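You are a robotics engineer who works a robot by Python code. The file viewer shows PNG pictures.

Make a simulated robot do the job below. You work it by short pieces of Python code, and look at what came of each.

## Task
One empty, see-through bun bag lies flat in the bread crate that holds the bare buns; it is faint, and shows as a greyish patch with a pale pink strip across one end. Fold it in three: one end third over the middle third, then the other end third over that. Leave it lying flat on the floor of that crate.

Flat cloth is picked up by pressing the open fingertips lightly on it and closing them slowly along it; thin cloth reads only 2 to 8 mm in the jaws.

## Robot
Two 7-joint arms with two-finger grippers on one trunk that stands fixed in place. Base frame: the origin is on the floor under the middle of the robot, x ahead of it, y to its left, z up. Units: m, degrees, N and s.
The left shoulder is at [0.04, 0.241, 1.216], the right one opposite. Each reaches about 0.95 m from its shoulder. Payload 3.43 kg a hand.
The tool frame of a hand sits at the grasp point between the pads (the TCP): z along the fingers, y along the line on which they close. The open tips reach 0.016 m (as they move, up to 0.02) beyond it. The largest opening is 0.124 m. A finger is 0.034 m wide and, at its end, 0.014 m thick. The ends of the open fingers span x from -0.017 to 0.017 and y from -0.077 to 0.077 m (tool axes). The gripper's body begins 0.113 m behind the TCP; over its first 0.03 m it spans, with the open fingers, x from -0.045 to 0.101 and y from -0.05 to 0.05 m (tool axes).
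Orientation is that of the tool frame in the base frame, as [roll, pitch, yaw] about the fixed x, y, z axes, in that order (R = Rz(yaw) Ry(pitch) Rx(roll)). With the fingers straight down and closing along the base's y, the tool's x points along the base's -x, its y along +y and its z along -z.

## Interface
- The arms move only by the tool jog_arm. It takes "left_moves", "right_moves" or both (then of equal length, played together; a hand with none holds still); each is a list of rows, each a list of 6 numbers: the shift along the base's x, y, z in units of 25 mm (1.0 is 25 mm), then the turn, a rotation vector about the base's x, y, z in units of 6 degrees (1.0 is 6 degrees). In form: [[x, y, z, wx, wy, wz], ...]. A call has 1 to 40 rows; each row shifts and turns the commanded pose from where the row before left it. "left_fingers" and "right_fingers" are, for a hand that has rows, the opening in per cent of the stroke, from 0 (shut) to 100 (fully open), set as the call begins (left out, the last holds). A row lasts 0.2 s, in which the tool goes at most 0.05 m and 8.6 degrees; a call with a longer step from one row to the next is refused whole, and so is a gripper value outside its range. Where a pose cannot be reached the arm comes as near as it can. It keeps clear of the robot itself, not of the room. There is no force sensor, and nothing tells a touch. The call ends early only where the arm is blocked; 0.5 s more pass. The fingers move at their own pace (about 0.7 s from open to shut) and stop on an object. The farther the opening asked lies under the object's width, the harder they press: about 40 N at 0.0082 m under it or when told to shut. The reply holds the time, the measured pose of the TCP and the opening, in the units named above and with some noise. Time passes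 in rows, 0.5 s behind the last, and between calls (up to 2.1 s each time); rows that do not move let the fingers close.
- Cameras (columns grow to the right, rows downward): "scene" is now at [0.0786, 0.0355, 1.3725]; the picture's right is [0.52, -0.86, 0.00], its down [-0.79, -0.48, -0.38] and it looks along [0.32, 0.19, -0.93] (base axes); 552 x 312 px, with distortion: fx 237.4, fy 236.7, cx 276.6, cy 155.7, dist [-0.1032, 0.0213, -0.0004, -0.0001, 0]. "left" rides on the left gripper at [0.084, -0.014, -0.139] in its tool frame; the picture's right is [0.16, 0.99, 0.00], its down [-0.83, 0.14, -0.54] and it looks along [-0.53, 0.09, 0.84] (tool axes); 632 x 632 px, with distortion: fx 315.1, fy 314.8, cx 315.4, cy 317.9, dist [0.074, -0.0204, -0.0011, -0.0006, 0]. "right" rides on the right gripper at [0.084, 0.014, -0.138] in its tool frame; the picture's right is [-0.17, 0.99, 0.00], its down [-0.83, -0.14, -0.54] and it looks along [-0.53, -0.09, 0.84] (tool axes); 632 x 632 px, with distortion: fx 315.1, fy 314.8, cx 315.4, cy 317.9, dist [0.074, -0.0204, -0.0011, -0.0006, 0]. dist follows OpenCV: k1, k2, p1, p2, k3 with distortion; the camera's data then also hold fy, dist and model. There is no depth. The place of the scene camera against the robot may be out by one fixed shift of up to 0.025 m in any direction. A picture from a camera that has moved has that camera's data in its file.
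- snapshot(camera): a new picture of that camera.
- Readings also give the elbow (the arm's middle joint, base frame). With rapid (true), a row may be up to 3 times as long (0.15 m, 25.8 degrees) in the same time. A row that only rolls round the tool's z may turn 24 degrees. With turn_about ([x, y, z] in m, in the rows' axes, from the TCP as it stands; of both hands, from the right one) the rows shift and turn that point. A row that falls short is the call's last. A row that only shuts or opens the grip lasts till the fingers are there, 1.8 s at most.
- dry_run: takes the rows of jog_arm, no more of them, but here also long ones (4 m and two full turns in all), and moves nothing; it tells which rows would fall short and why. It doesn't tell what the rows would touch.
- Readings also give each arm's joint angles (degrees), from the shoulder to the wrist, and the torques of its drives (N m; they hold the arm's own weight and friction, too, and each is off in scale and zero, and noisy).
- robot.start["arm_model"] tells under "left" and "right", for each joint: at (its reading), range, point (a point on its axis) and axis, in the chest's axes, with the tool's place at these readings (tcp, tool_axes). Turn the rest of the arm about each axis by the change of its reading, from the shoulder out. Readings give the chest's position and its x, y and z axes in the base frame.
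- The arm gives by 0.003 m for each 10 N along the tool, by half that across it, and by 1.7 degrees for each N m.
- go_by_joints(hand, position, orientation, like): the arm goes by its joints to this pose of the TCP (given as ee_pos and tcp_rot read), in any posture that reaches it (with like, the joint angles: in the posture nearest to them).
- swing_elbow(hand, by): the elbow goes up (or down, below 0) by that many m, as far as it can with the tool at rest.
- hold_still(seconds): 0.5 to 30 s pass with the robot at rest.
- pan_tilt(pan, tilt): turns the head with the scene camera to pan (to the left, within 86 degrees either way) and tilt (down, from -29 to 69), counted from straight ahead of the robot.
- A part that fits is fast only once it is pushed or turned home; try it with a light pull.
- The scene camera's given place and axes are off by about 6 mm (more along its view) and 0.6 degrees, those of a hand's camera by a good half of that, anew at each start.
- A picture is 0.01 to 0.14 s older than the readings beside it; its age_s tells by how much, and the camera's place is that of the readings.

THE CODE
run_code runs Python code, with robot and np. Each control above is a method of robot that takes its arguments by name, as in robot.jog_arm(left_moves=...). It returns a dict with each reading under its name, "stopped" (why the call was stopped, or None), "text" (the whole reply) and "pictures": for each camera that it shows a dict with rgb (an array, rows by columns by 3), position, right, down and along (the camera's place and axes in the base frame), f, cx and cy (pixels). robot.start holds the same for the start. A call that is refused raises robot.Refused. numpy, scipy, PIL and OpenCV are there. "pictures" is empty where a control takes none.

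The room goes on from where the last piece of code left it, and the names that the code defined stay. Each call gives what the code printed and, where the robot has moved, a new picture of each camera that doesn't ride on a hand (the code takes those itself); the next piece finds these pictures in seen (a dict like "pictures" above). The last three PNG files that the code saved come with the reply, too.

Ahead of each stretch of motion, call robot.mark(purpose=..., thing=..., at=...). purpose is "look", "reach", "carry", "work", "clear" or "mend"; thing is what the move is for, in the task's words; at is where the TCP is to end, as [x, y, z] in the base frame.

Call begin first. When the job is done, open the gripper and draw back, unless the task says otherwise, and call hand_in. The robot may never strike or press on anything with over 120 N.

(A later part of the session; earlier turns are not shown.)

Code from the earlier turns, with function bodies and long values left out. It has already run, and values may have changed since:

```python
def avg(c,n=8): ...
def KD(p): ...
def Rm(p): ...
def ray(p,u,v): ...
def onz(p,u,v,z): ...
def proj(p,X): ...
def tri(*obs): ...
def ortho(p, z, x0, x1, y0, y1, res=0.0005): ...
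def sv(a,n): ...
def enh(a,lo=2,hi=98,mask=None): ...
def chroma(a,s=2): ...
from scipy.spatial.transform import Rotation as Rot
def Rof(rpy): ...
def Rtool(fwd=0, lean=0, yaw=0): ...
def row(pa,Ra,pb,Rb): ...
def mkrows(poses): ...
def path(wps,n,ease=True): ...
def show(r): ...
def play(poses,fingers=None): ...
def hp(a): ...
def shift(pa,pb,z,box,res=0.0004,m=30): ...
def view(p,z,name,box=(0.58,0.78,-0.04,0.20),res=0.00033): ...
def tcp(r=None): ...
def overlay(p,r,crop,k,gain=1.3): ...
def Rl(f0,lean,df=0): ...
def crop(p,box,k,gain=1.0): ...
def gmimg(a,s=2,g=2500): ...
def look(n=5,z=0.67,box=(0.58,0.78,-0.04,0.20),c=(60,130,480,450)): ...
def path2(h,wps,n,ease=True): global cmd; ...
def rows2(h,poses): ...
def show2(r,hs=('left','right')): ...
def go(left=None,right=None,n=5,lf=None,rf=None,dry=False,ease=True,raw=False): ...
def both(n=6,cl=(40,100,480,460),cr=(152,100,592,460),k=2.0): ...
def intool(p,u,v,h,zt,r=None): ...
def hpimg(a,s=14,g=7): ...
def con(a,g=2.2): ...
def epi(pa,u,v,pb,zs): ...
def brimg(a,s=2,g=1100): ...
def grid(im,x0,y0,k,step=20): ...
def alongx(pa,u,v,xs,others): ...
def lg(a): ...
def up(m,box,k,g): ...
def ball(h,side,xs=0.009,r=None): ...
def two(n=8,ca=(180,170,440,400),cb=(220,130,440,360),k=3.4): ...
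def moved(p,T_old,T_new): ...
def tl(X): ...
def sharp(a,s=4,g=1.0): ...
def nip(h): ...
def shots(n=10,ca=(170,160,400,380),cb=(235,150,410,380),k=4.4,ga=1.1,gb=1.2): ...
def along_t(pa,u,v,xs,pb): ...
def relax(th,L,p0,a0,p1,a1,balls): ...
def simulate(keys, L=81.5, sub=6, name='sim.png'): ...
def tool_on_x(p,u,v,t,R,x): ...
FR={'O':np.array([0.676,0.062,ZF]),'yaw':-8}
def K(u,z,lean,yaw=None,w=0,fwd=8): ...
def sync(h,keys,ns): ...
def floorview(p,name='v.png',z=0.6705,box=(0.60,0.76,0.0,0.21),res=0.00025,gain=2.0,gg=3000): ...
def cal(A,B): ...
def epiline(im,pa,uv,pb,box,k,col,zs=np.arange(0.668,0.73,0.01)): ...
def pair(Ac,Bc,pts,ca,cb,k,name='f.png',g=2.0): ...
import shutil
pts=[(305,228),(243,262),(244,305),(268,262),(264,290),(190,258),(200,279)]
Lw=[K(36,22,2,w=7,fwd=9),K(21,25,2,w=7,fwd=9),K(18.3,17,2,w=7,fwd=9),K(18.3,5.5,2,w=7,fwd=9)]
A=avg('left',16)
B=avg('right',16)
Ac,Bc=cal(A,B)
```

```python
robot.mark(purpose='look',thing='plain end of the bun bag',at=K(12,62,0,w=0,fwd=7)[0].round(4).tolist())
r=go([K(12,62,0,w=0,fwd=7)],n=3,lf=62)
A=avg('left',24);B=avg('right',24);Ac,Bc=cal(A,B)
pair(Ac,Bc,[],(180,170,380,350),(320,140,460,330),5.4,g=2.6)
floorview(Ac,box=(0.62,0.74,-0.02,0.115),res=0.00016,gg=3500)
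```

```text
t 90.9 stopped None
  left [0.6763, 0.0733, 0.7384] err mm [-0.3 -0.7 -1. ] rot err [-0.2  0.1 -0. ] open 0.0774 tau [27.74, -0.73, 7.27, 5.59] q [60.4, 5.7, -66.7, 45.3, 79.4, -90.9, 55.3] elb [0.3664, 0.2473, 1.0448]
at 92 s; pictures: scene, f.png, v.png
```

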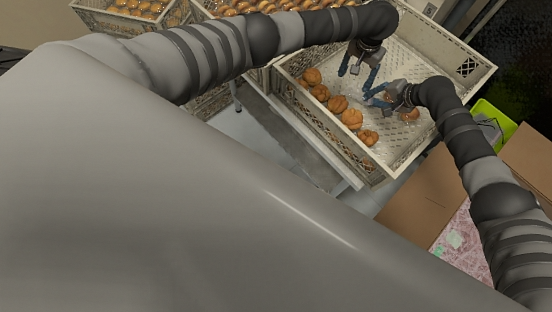

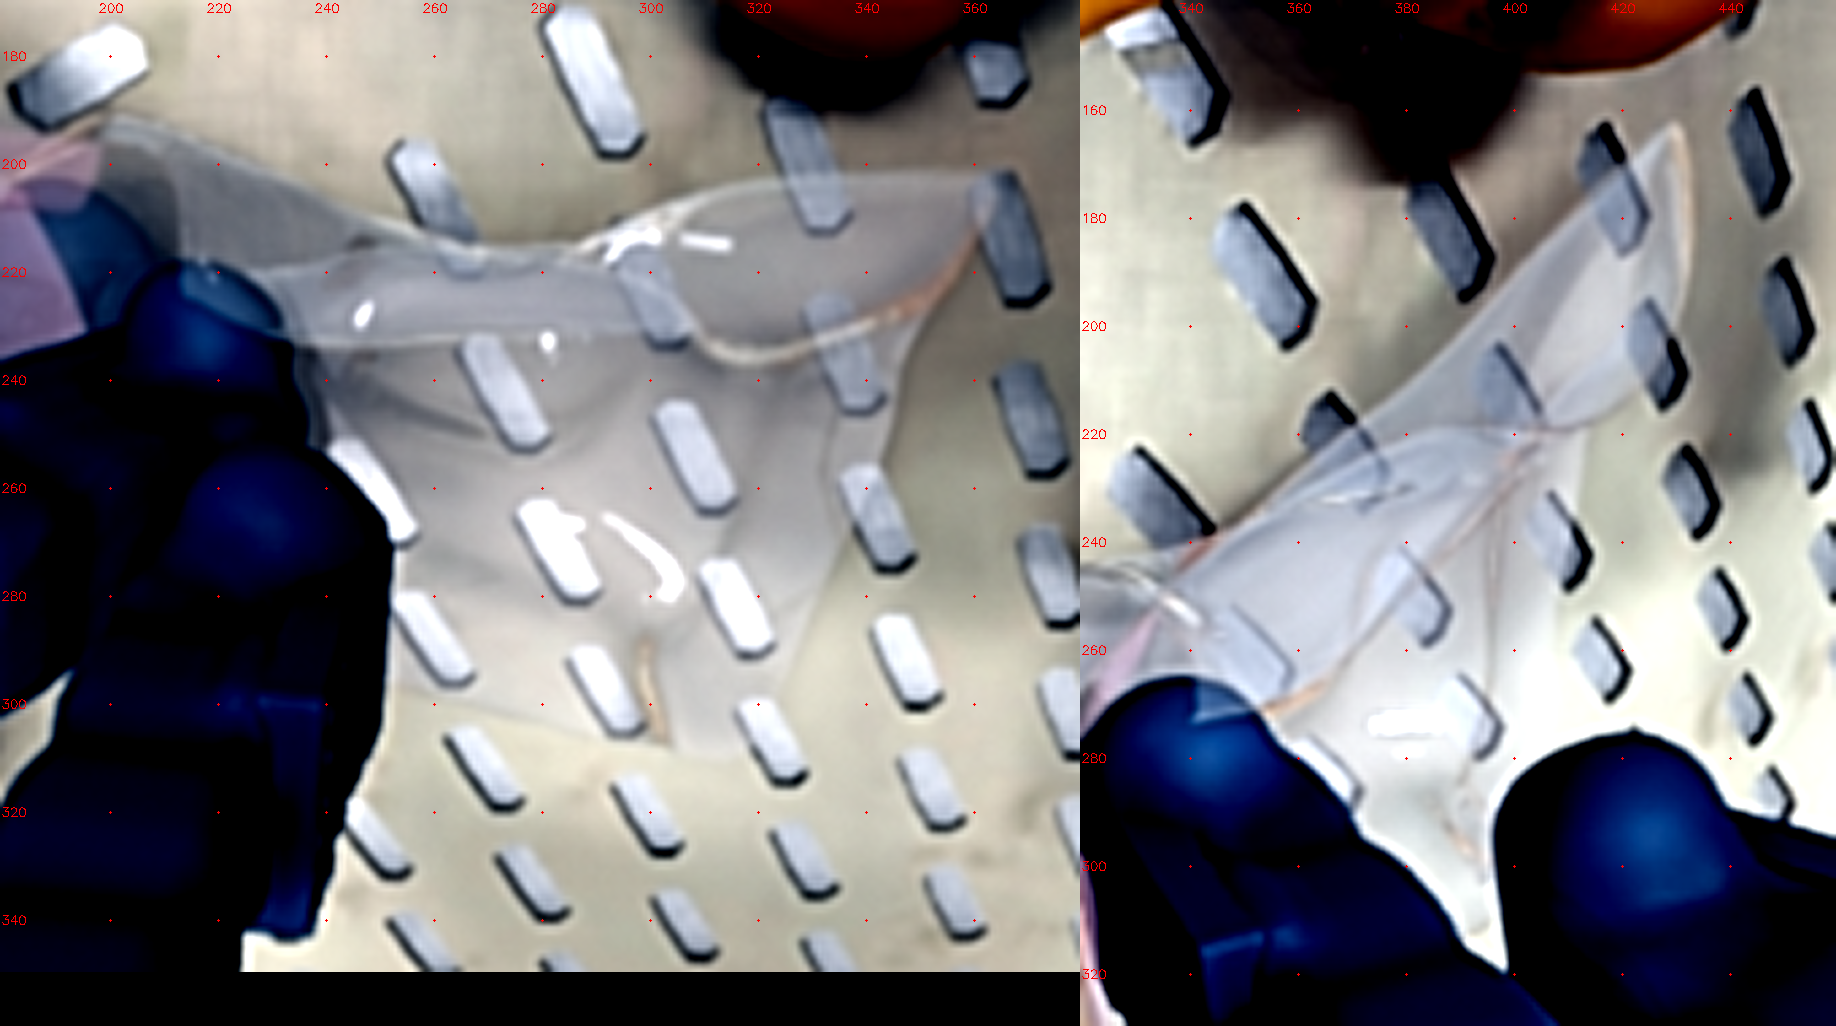

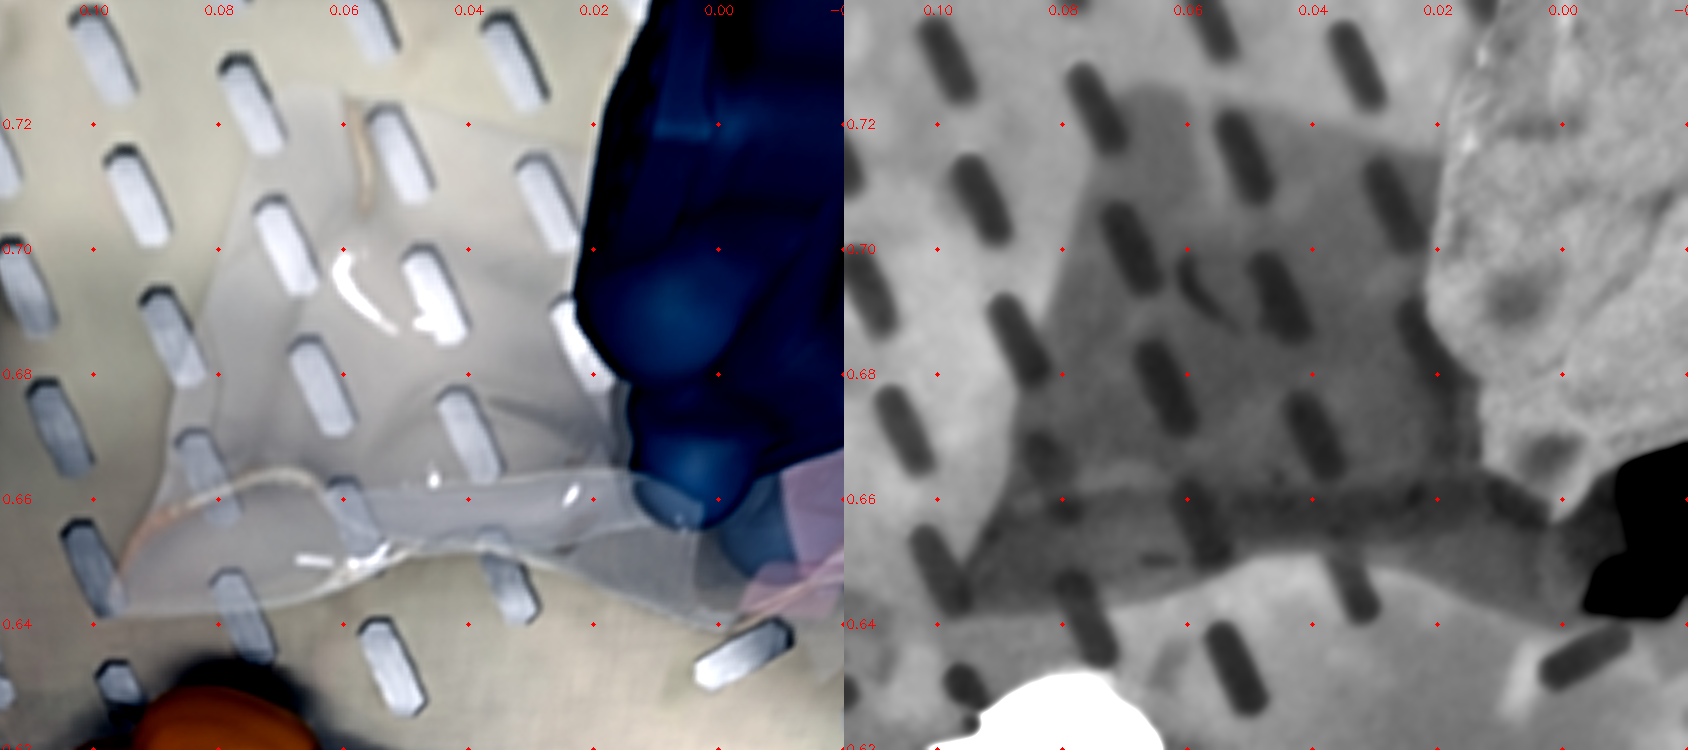

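```python
pts=[(318,262),(299,290),(302,307),(318,310),(335,272),(363,203),(320,236)]
pair(Ac,Bc,pts,(200,180,380,330),(340,150,460,330),5.8,g=2.6)
for uv in pts+[(270,232),(270,215),(213,222)]: print(uv,[onz(Ac,*uv,z).round(3).tolist() for z in(0.668,0.678,0.688,0.698)])
print(nip('right'),Ac['position'])
sv(sharp(crop(A,(100,150,300,330),6,1.1),6),'l.png')
```

```text
(318, 262) [[0.685, 0.07, 0.668], [0.68, 0.07, 0.678], [0.674, 0.071, 0.688], [0.668, 0.071, 0.698]]
(299, 290) [[0.71, 0.056, 0.668], [0.703, 0.057, 0.678], [0.696, 0.058, 0.688], [0.689, 0.059, 0.698]]
(302, 307) [[0.726, 0.058, 0.668], [0.718, 0.059, 0.678], [0.71, 0.06, 0.688], [0.703, 0.061, 0.698]]
(318, 310) [[0.728, 0.071, 0.668], [0.72, 0.071, 0.678], [0.713, 0.071, 0.688], [0.705, 0.071, 0.698]]
(335, 272) [[0.693, 0.083, 0.668], [0.687, 0.082, 0.678], [0.681, 0.082, 0.688], [0.675, 0.081, 0.698]]
(363, 203) [[0.643, 0.097, 0.668], [0.64, 0.096, 0.678], [0.636, 0.095, 0.688], [0.633, 0.094, 0.698]]
(320, 236) [[0.666, 0.071, 0.668], [0.661, 0.071, 0.678], [0.656, 0.071, 0.688], [0.652, 0.071, 0.698]]
(270, 232) [[0.664, 0.038, 0.668], [0.66, 0.04, 0.678], [0.655, 0.042, 0.688], [0.65, 0.043, 0.698]]
(270, 215) [[0.653, 0.039, 0.668], [0.649, 0.041, 0.678], [0.645, 0.042, 0.688], [0.641, 0.044, 0.698]]
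(213, 222) [[0.659, 0.002, 0.668], [0.655, 0.005, 0.678], [0.65, 0.009, 0.688], [0.646, 0.012, 0.698]]
[6.67371268e-01 6.03379738e-04 6.85500000e-01] [0.57376667 0.0731625  0.8661625 ]
at 92 s; pictures: f.png, l.png
```

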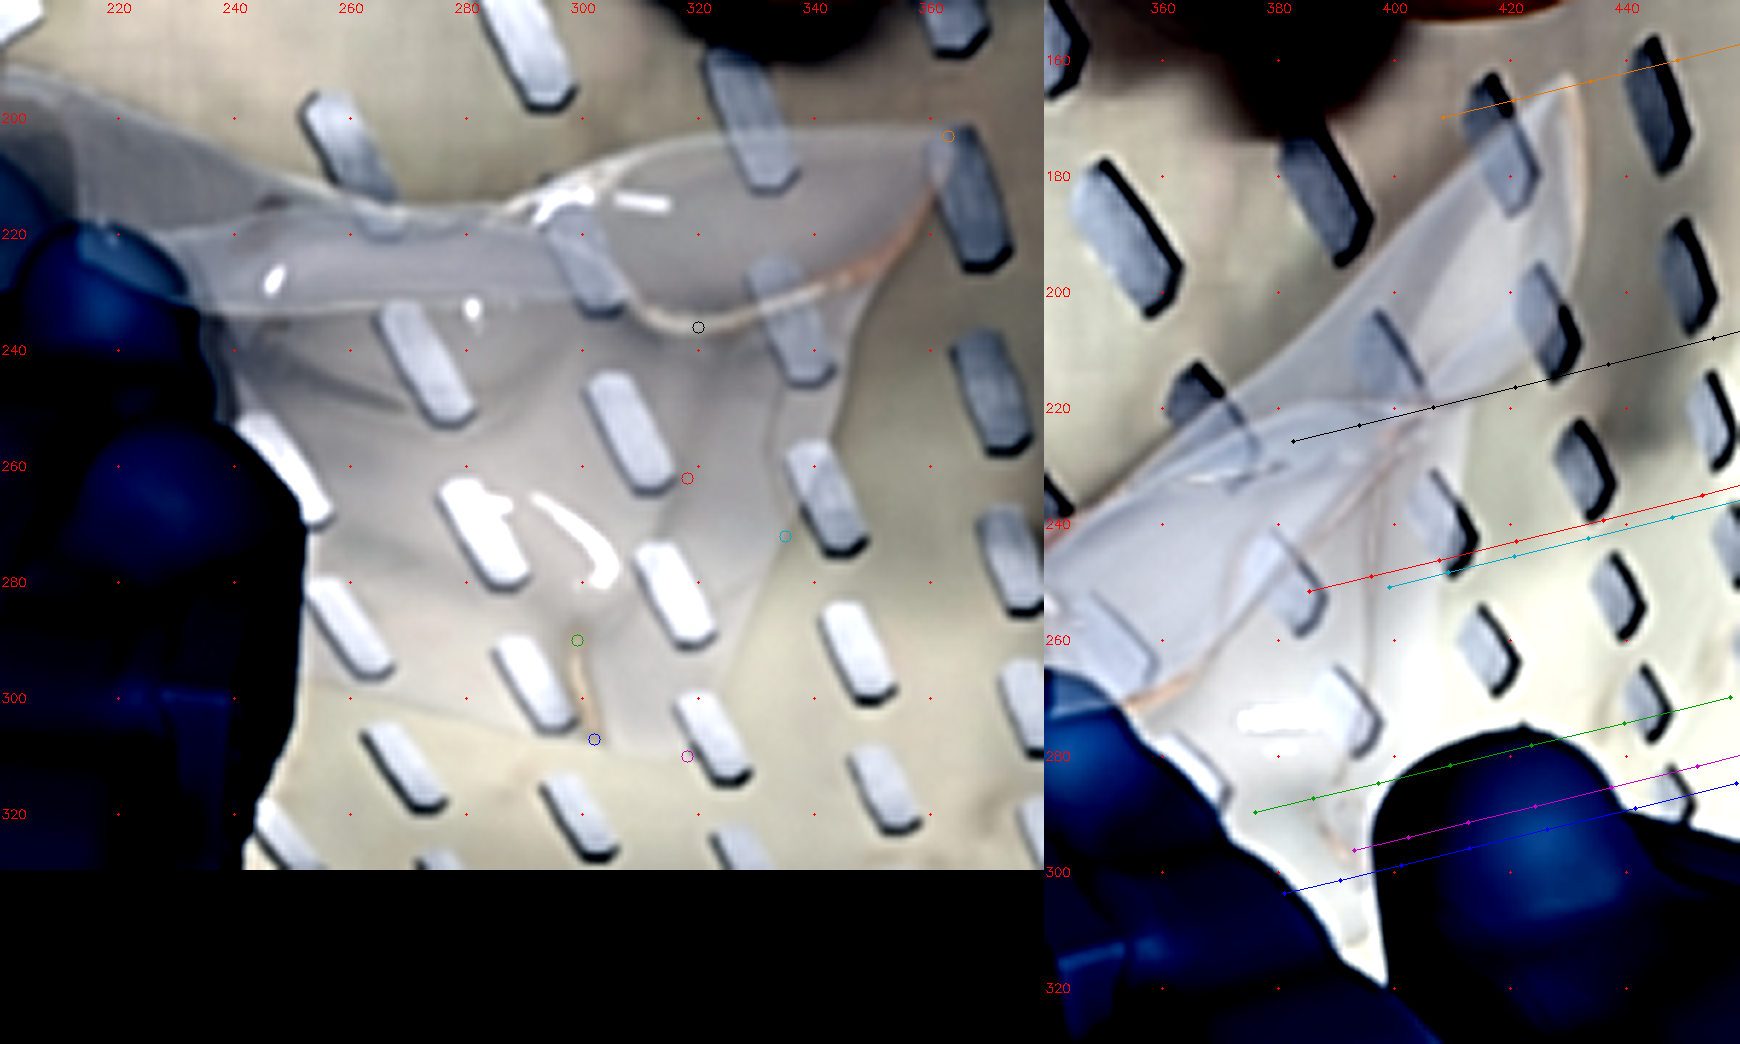

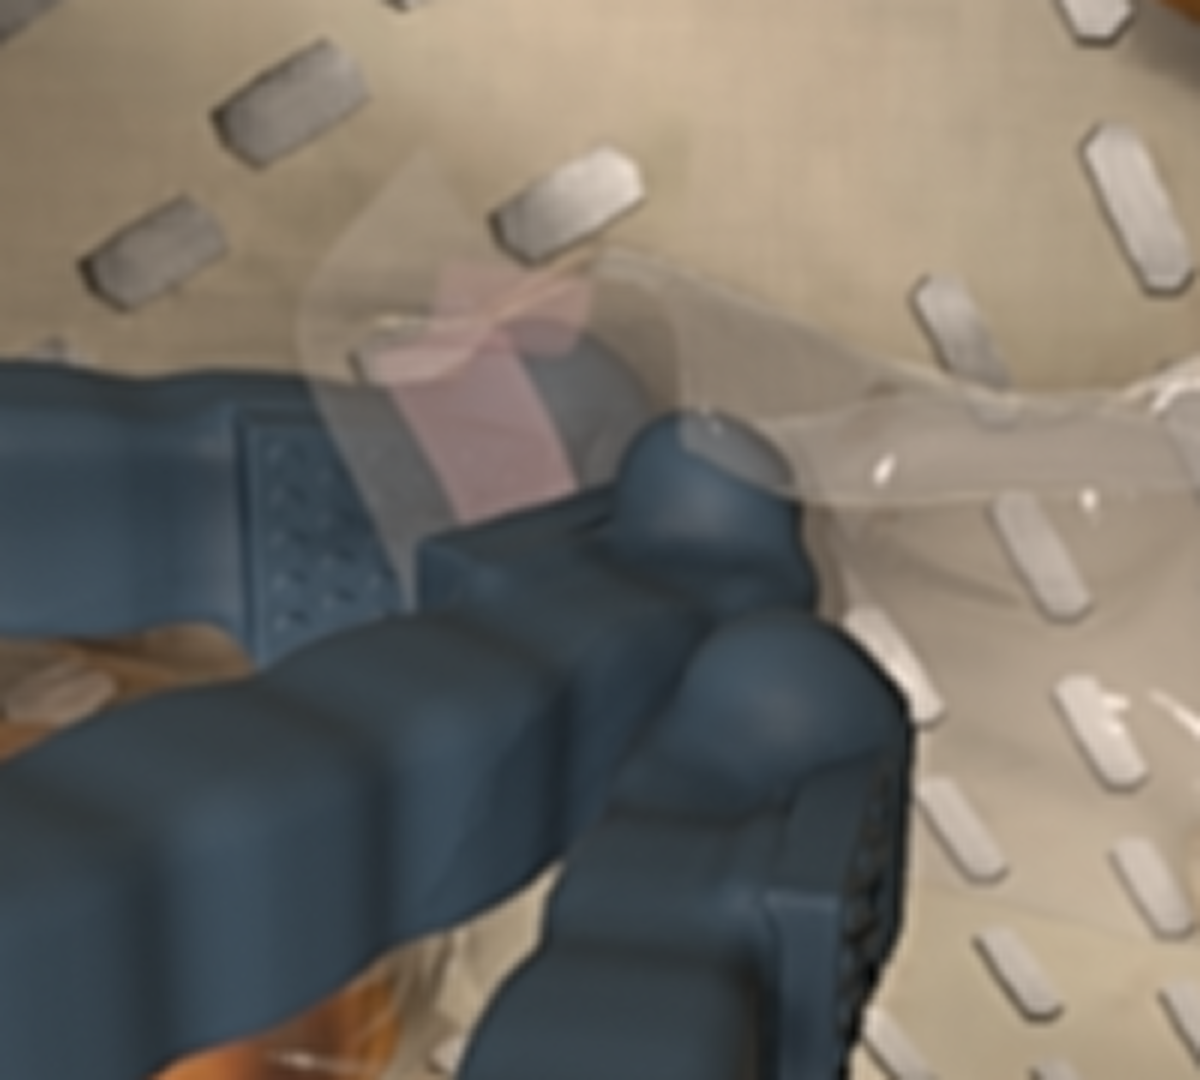

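```python
Lw=[K(0,40,0,w=32,fwd=15),K(-2,24,0,w=37,fwd=17),K(-2,7.2,0,w=37,fwd=17)]
go(Lw+[K(14,7.2,0,w=37,fwd=17)],n=8,dry=True)
robot.mark(purpose='mend',thing='pleat in the plain end of the bun bag',at=Lw[-1][0].round(4).tolist())
r=go(Lw,n=9,lf=5)
fr=[]
def mini(ca=(150,170,400,380),cb=(290,140,470,350),k=2.9,n=3,g=1.6):
    A=avg('left',n);B=avg('right',n)
    return np.hstack([grid(con(sharp(crop(A,ca,k),4),g),*ca[:2],k),grid(con(sharp(crop(B,cb,k),4),g),*cb[:2],k)])
fr.append(mini())
for f,u in [(11,1.7),(17,5.5)]:
    r=go([K(u,7.2,0,w=37,fwd=17)],n=2,lf=f);fr.append(mini())
sv(np.vstack(fr),'f.png')
```

```text
every row is in reach
t 96.8 stopped None
  left [0.7099, 0.0526, 0.6882] err mm [ 0.1 -2.6  3.9] rot err [0. 0. 0.] open 0.0065 tau [23.01, -1.23, 4.68, 4.17] q [58.6, -1.4, -69.0, 30.4, 66.7, -68.0, 44.9] elb [0.3567, 0.2034, 1.0343]
t 97.9 stopped None
  left [0.7109, 0.0564, 0.6893] err mm [ 0.6 -2.5  5. ] rot err [-0.2 -0.1 -0.3] open 0.0131 tau [21.6, 1.17, 4.33, 3.58] q [58.5, -0.8, -68.9, 31.2, 66.7, -68.0, 44.9] elb [0.3557, 0.2057, 1.0336]
t 99.0 stopped None
  left [0.7116, 0.0606, 0.6887] err mm [ 0.8 -2.1  4.4] rot err [-0.2 -0.3 -0.2] open 0.021 tau [21.55, 1.56, 4.44, 3.32] q [58.3, 0.1, -68.7, 32.4, 66.7, -68.2, 45.0] elb [0.3606, 0.2131, 1.0332]
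at 99 s; pictures: scene, f.png
```

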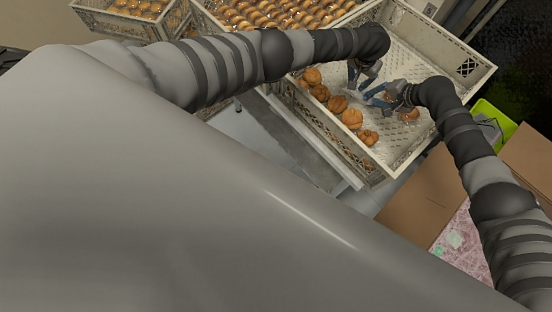

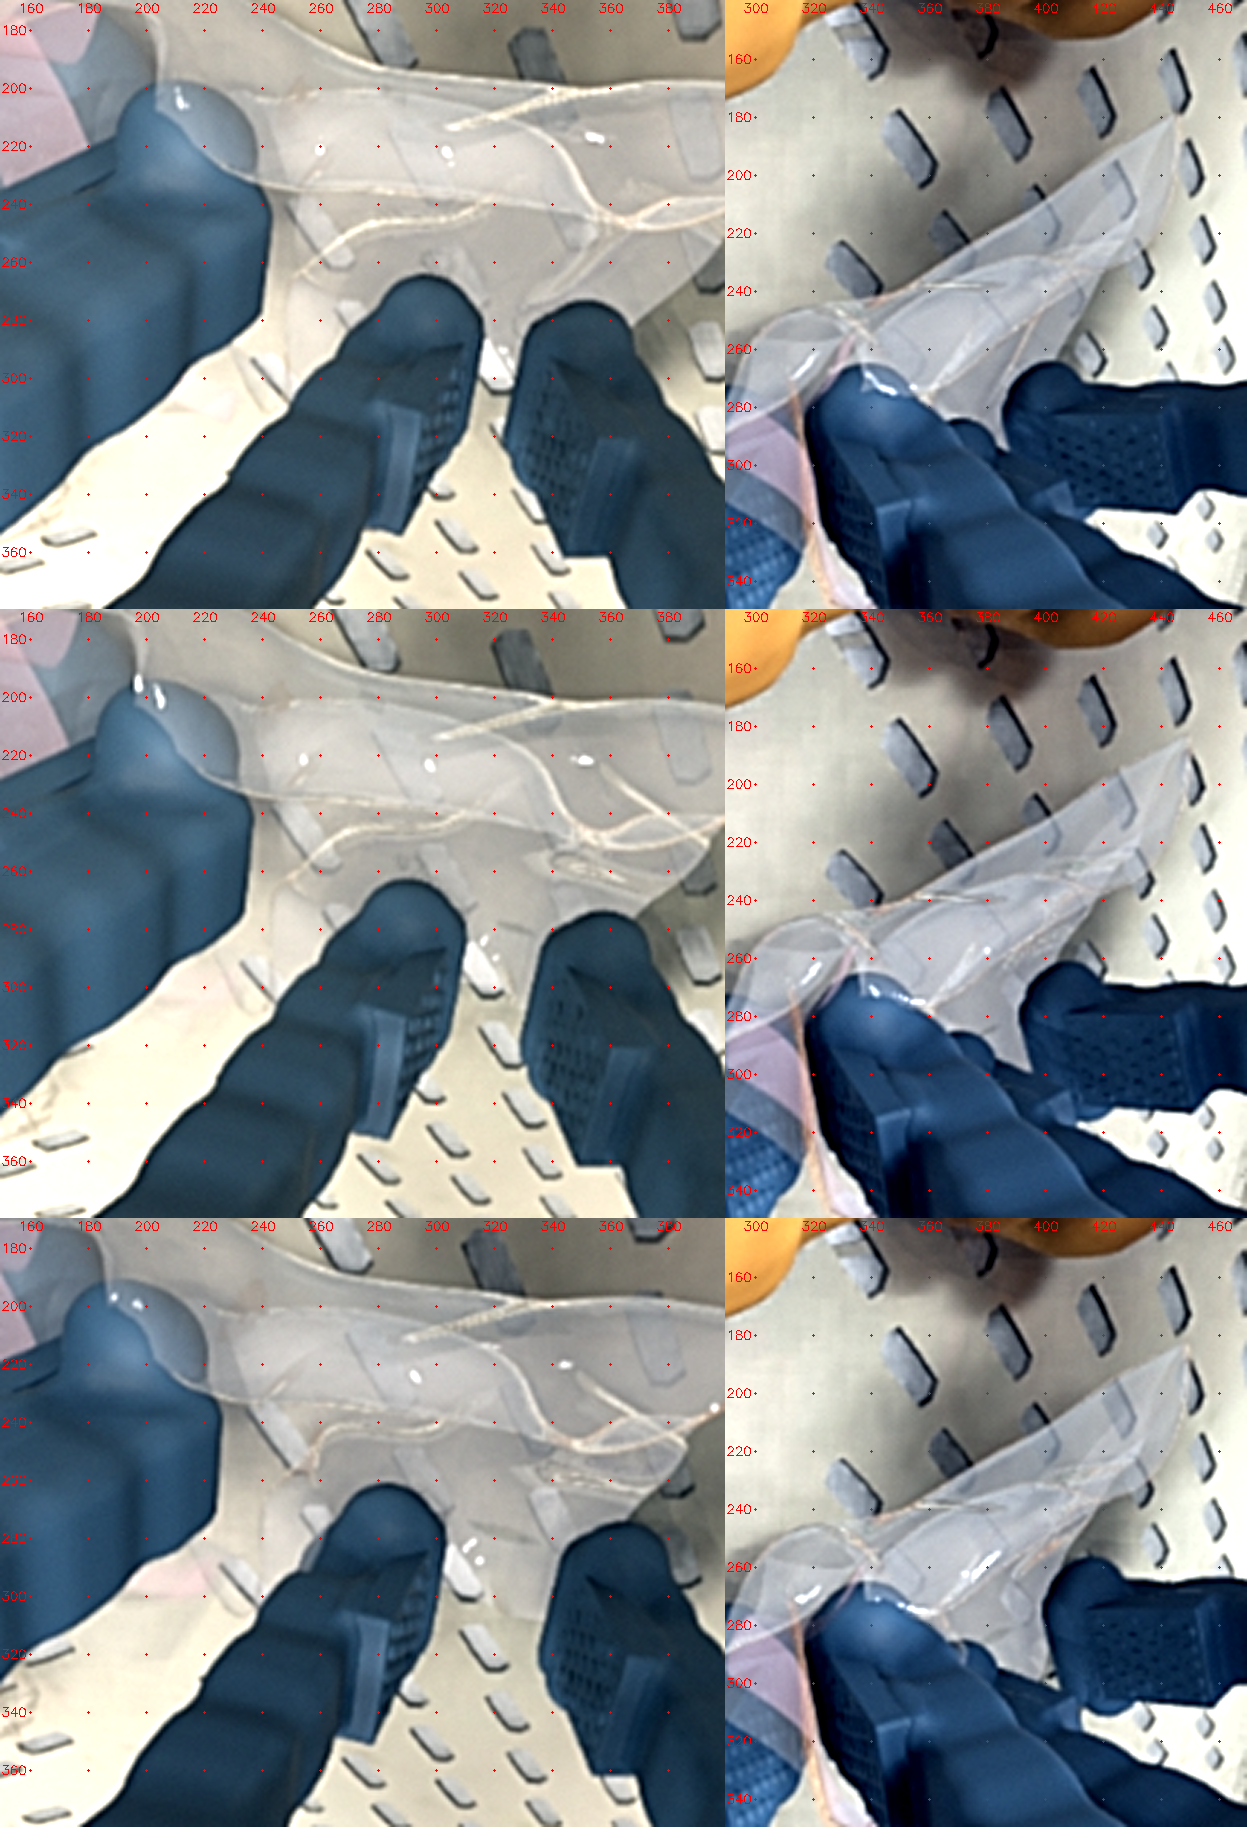

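```python
robot.mark(purpose='mend',thing='bun bag, smoothing it',at=K(14,60,0,w=8,fwd=9)[0].round(4).tolist())
r=go([K(6,28,0,w=34,fwd=16),K(16,60,0,w=8,fwd=9)],n=5,lf=50)
A=avg('left',24);B=avg('right',24);Ac,Bc=cal(A,B)
pair(Ac,Bc,[],(170,160,380,340),(300,140,460,340),5.0,g=2.6)
floorview(Ac,box=(0.62,0.74,-0.02,0.115),res=0.00016,gg=3500)
```

```text
t 100.6 stopped None
  left [0.6842, 0.0774, 0.738] err mm [-0.6  0.5  0.6] rot err [-0.  -0.1 -0.1] open 0.0613 tau [27.76, -0.65, 7.3, 5.46] q [60.7, 6.2, -67.9, 45.3, 78.0, -87.6, 54.2] elb [0.3646, 0.2526, 1.0483]
at 102 s; pictures: scene, f.png, v.png
```

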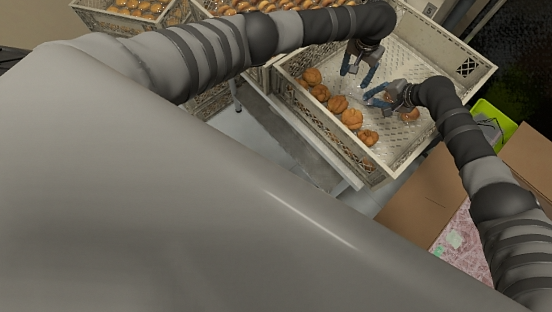

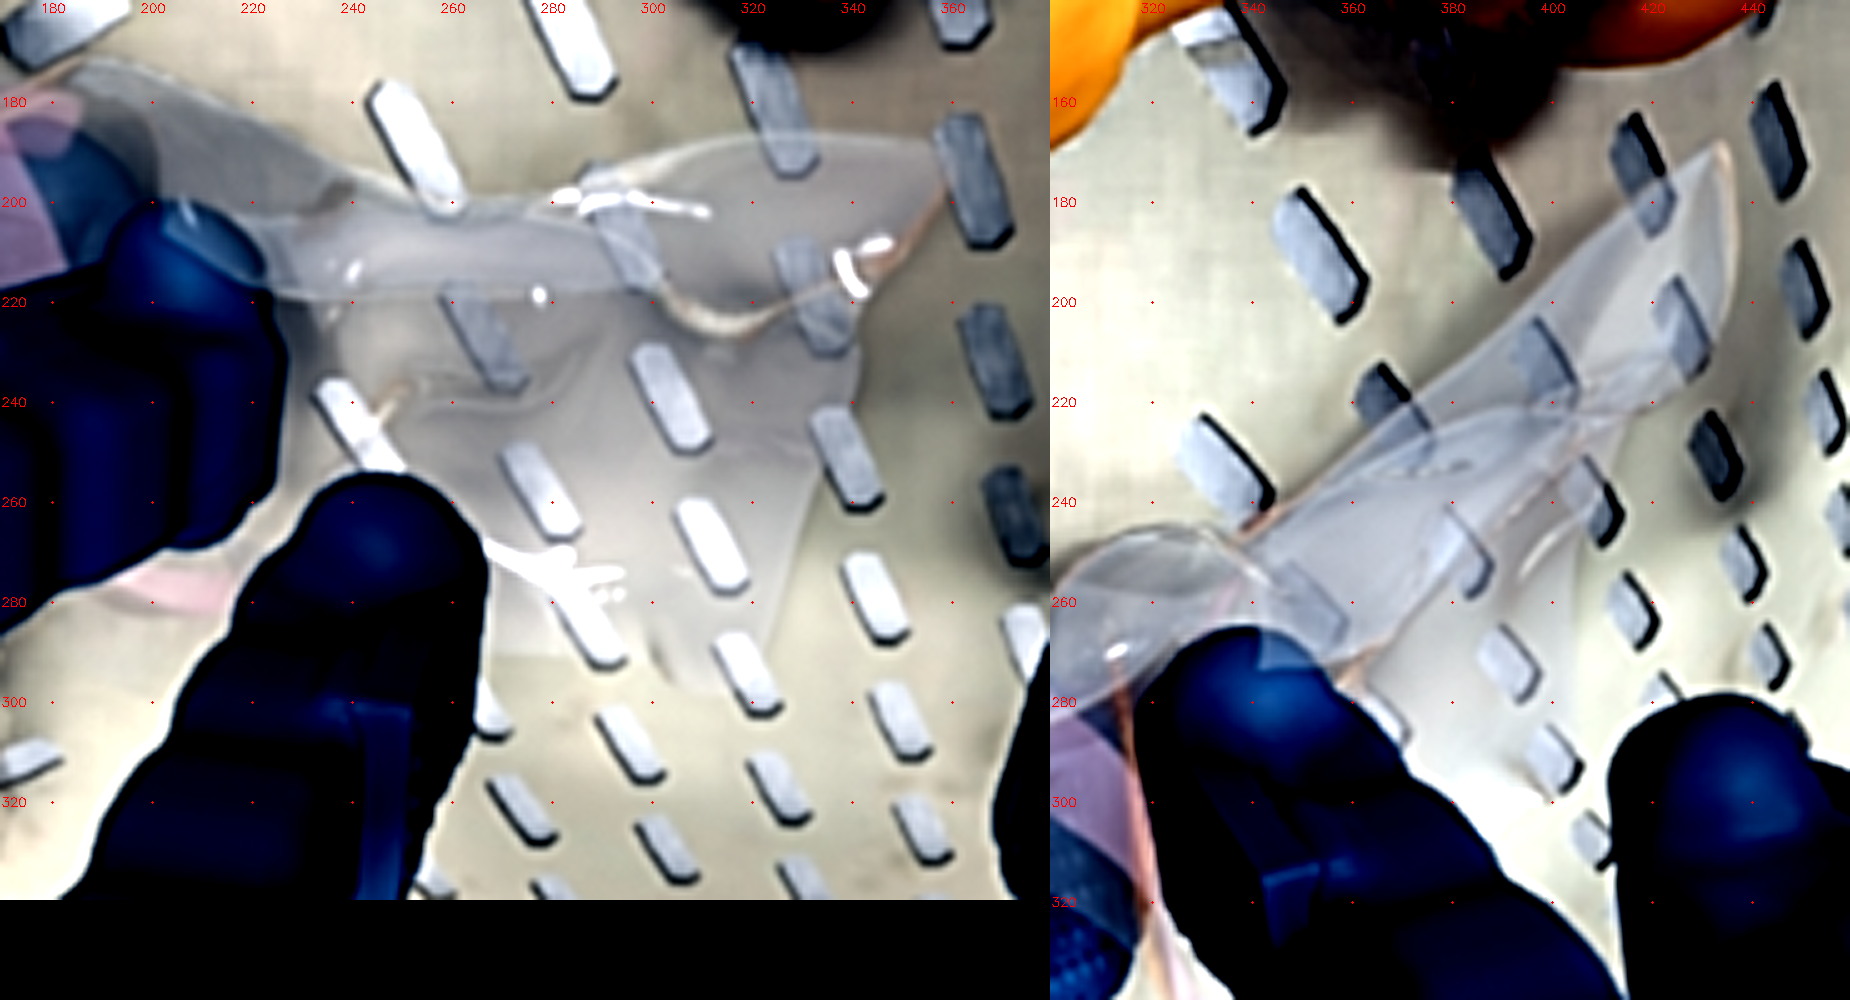

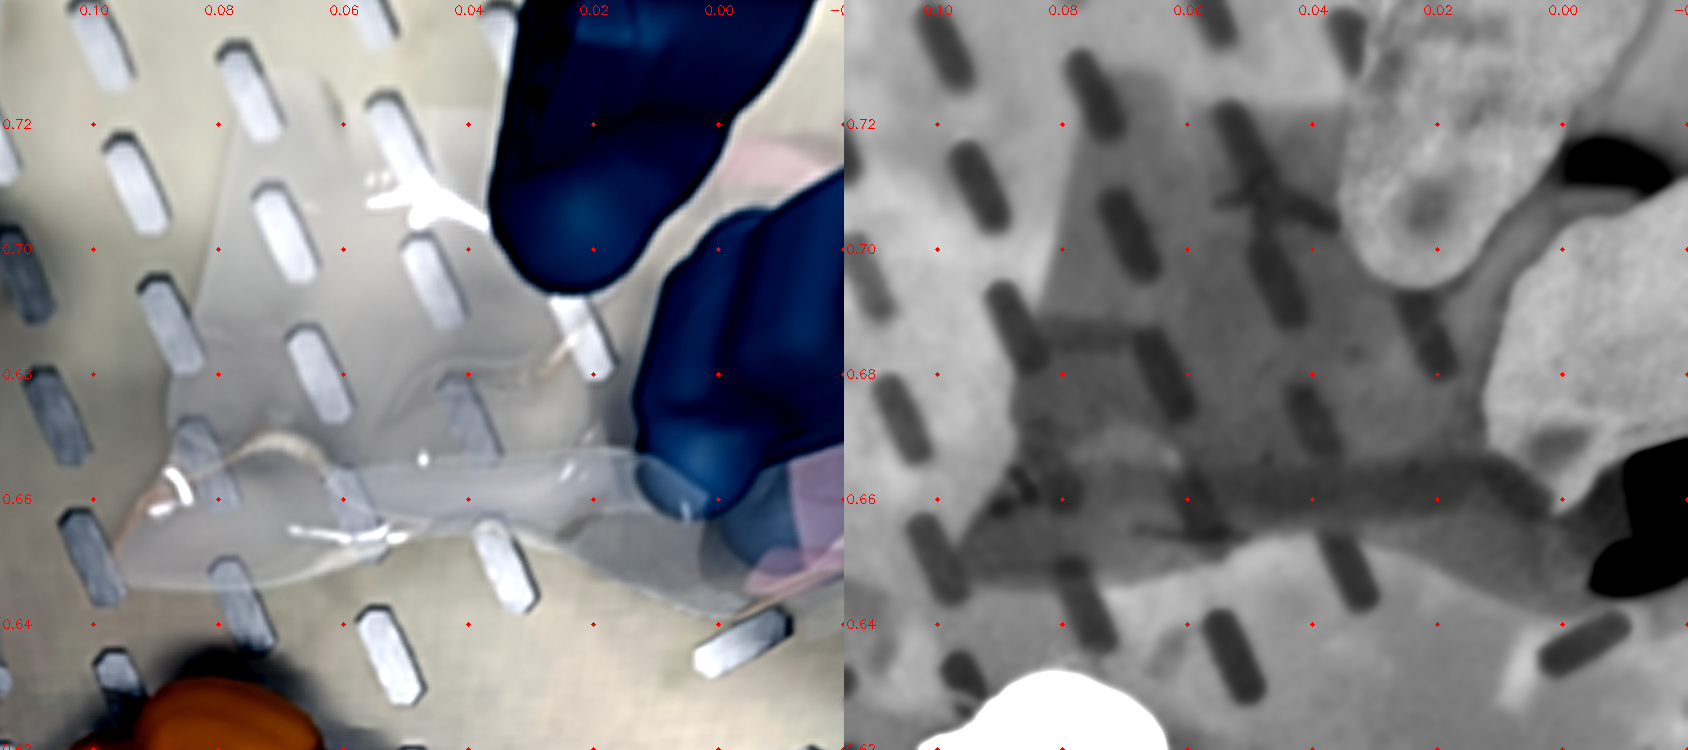

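```python
def uw(x,y):
    d=np.array([x,y,0])-np.r_[FR['O'][:2],0];v=Rot.from_euler('z',-FR['yaw'],degrees=True).apply(d)*1000;return round(v[1],1),round(v[0],1)
print(uw(0.685,0.084),uw(0.705,0.0805),uw(0.672,0.087))
# edge at u about 23, centre w about 6 ; bag shifted by +37 in u and +5 in w
robot.mark(purpose='mend',thing='bun bag, smoothing it',at=K(66,32,2,w=14,fwd=9)[0].round(4).tolist())
r=go([K(50,52,1,w=12,fwd=9),K(66,26,2,w=16,fwd=9)],[K(-25,17,38,w=5)],n=7,lf=4)
A=avg('left',10);B=avg('right',10);Ac,Bc=cal(A,B)
pair(Ac,Bc,[],(130,180,380,380),(290,140,470,340),4.2,g=2.2)
floorview(Ac,box=(0.62,0.76,0.01,0.16),res=0.0002,gg=3500)
print(proj(Ac,ball('left',-1)-[0,0,0.026]))
```

```text
(np.float64(23.0), np.float64(5.9)) (np.float64(22.4), np.float64(26.1)) (np.float64(24.2), np.float64(-7.4))
t 103.8 stopped None
  left [0.6996, 0.1241, 0.7052] err mm [ 0.  -0.9  1.8] rot err [-0.4  0.2 -0.2] open 0.0056 tau [27.65, 0.48, 5.73, 5.75] q [60.3, 4.8, -67.0, 33.6, 75.6, -80.4, 42.9] elb [0.3658, 0.2433, 1.0428]
  right [0.6751, 0.03, 0.6942] err mm [-0.4 -1.3  1.7] rot err [ 0.  -0.  -0.1] open 0.0019 tau [23.77, -2.45, 4.97, 5.36] q [50.9, 4.8, -59.4, 38.5, 94.0, -55.5, 37.9] elb [0.3371, -0.2461, 0.997]
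[304.88660671 256.41344011]
at 104 s; pictures: scene, f.png, v.png
```

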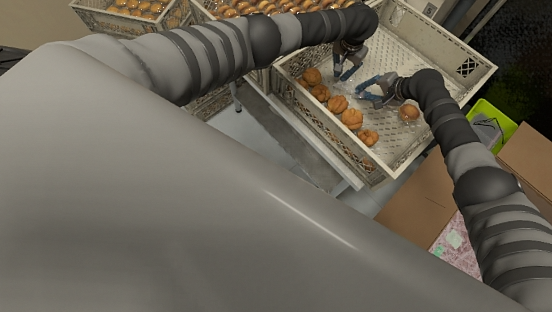

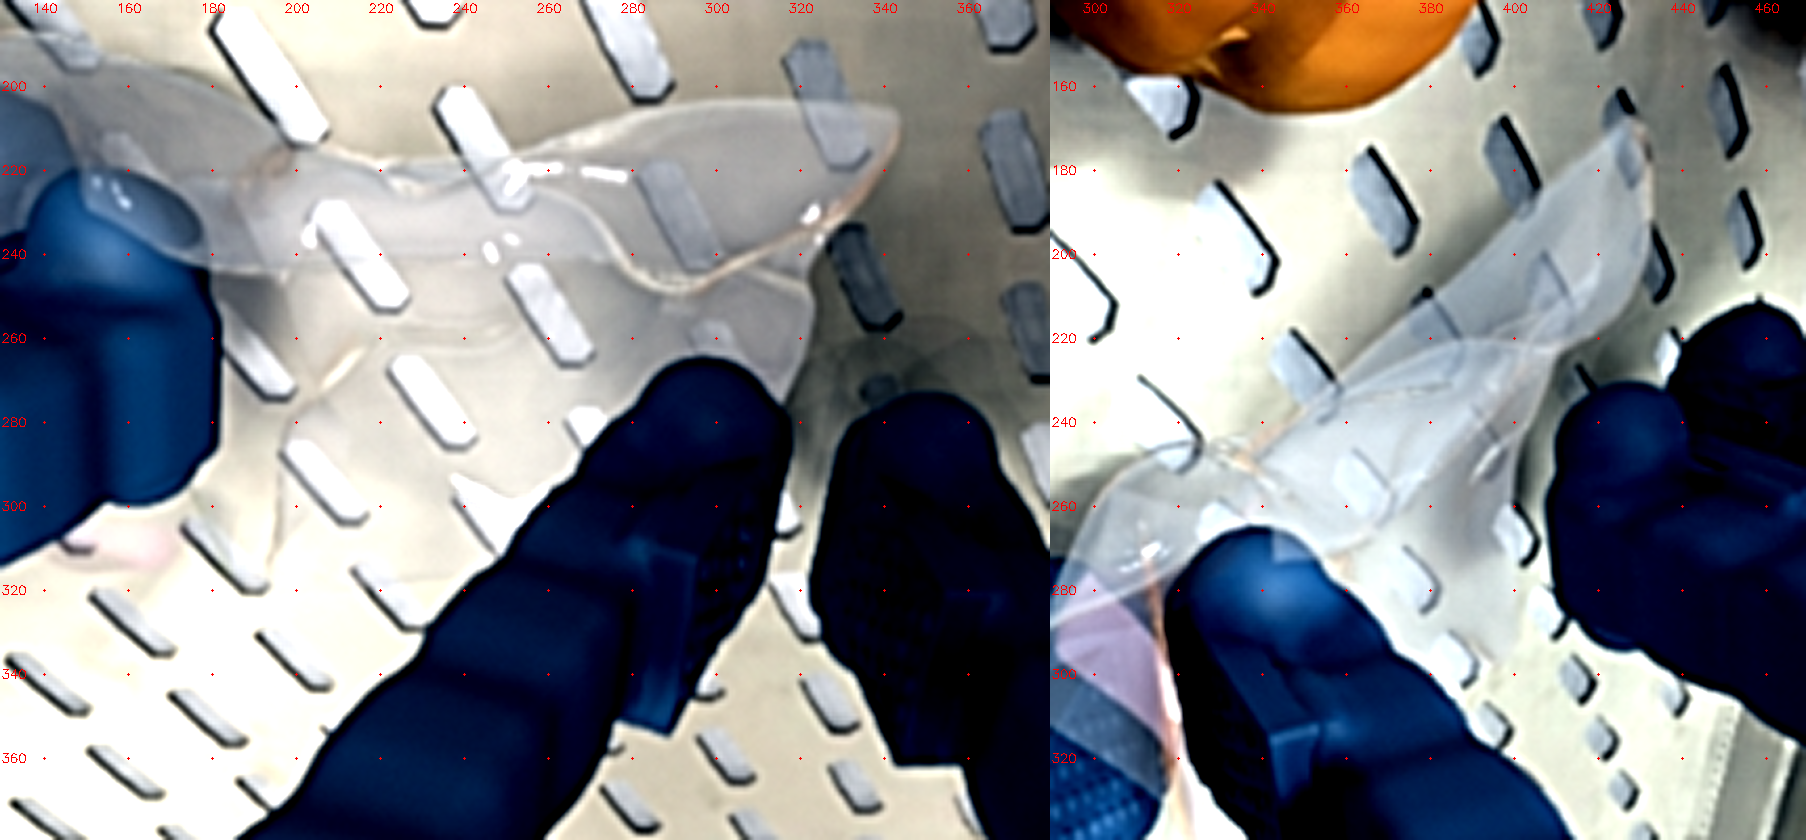

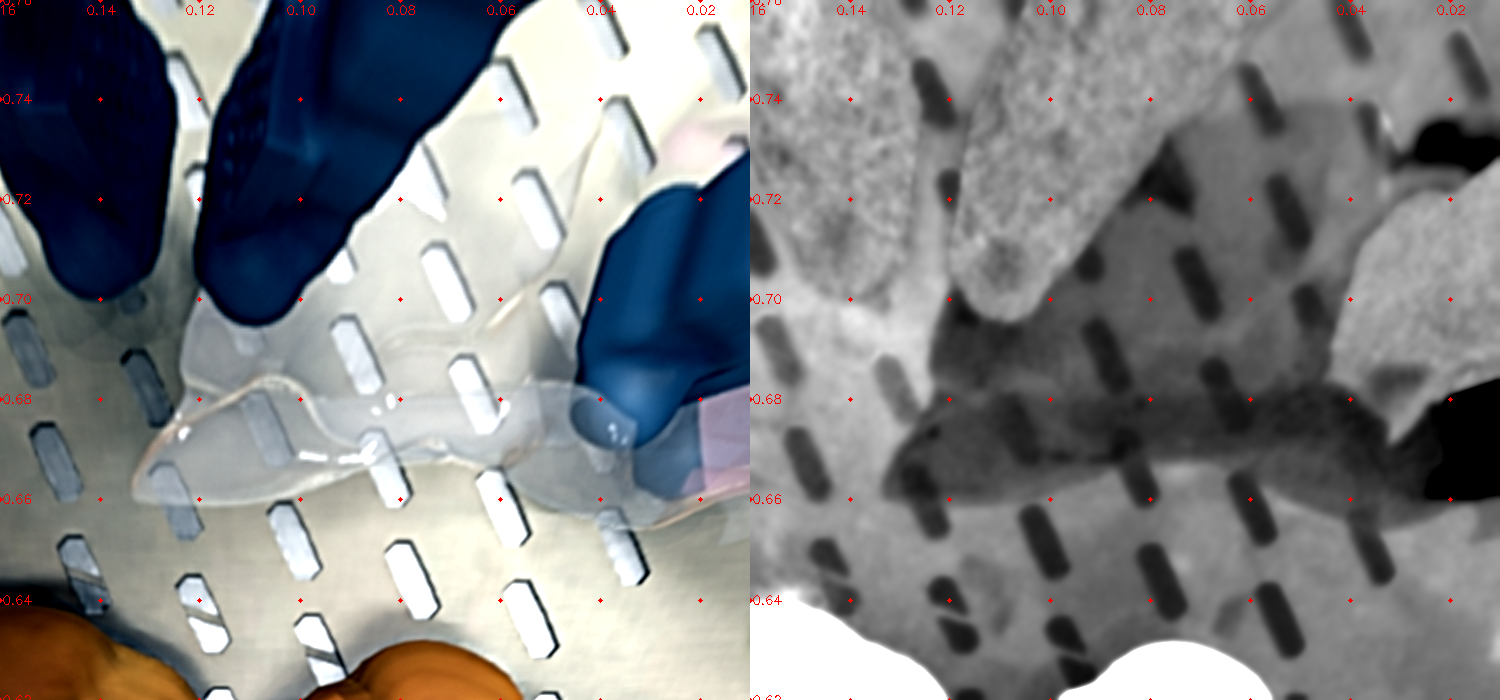

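```python
robot.mark(purpose='mend',thing='bun bag, smoothing it',at=K(68.5,4,3,w=16,fwd=9)[0].round(4).tolist())
r=go([K(68.5,14,3,w=16,fwd=9),K(68.5,4.2,3,w=16,fwd=9)],n=4);show2(r,('right',))
fr=[mini(ca=(100,170,380,380))]
for u in (-32,-38):
    r=go(None,[K(u,17,38,w=4)],n=3);fr.append(mini(ca=(100,170,380,380)))
    print('   left tau',r['left_joint torques'][:4],r['left_ee_pos'])
sv(np.vstack(fr),'f.png')
```

```text
t 105.5 stopped None
  left [0.7016, 0.1272, 0.6876] err mm [ 1.7 -0.1  6. ] rot err [-0.2 -0.1 -0.2] open 0.0052 tau [22.27, -0.37, 4.54, 4.5] q [60.3, 1.7, -67.4, 26.6, 73.7, -76.3, 39.0] elb [0.3646, 0.2242, 1.0435]
t 105.5 stopped None
  right [0.675, 0.0299, 0.6945] err mm [-0.5 -1.4  2. ] rot err [ 0.  -0.  -0.1] open 0.0019 tau [23.07, -2.13, 4.88, 5.81] q [50.9, 4.8, -59.4, 38.5, 94.0, -55.5, 37.9] elb [0.3371, -0.2461, 0.997]
t 106.7 stopped None
  right [0.6726, 0.0253, 0.6948] err mm [-0.9  0.8  2.3] rot err [ 0.1 -0.  -0.1] open 0.0019 tau [22.52, -0.07, 5.07, 5.15] q [50.4, 6.1, -59.4, 40.5, 93.8, -55.6, 38.6] elb [0.3326, -0.2525, 0.9921]
   left tau [21.42, 1.14, 4.01, 2.61] [0.7017, 0.1255, 0.687]
t 107.9 stopped None
  right [0.6717, 0.0189, 0.693] err mm [-1.   0.3  0.5] rot err [ 0.1 -0.  -0.1] open 0.0019 tau [22.48, 1.48, 5.46, 4.74] q [50.0, 7.0, -59.3, 41.5, 93.9, -55.9, 38.8] elb [0.3329, -0.2595, 0.9912]
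   left tau [21.04, 2.02, 3.52, 2.43] [0.7018, 0.1236, 0.6879]
at 108 s; pictures: scene, f.png
```

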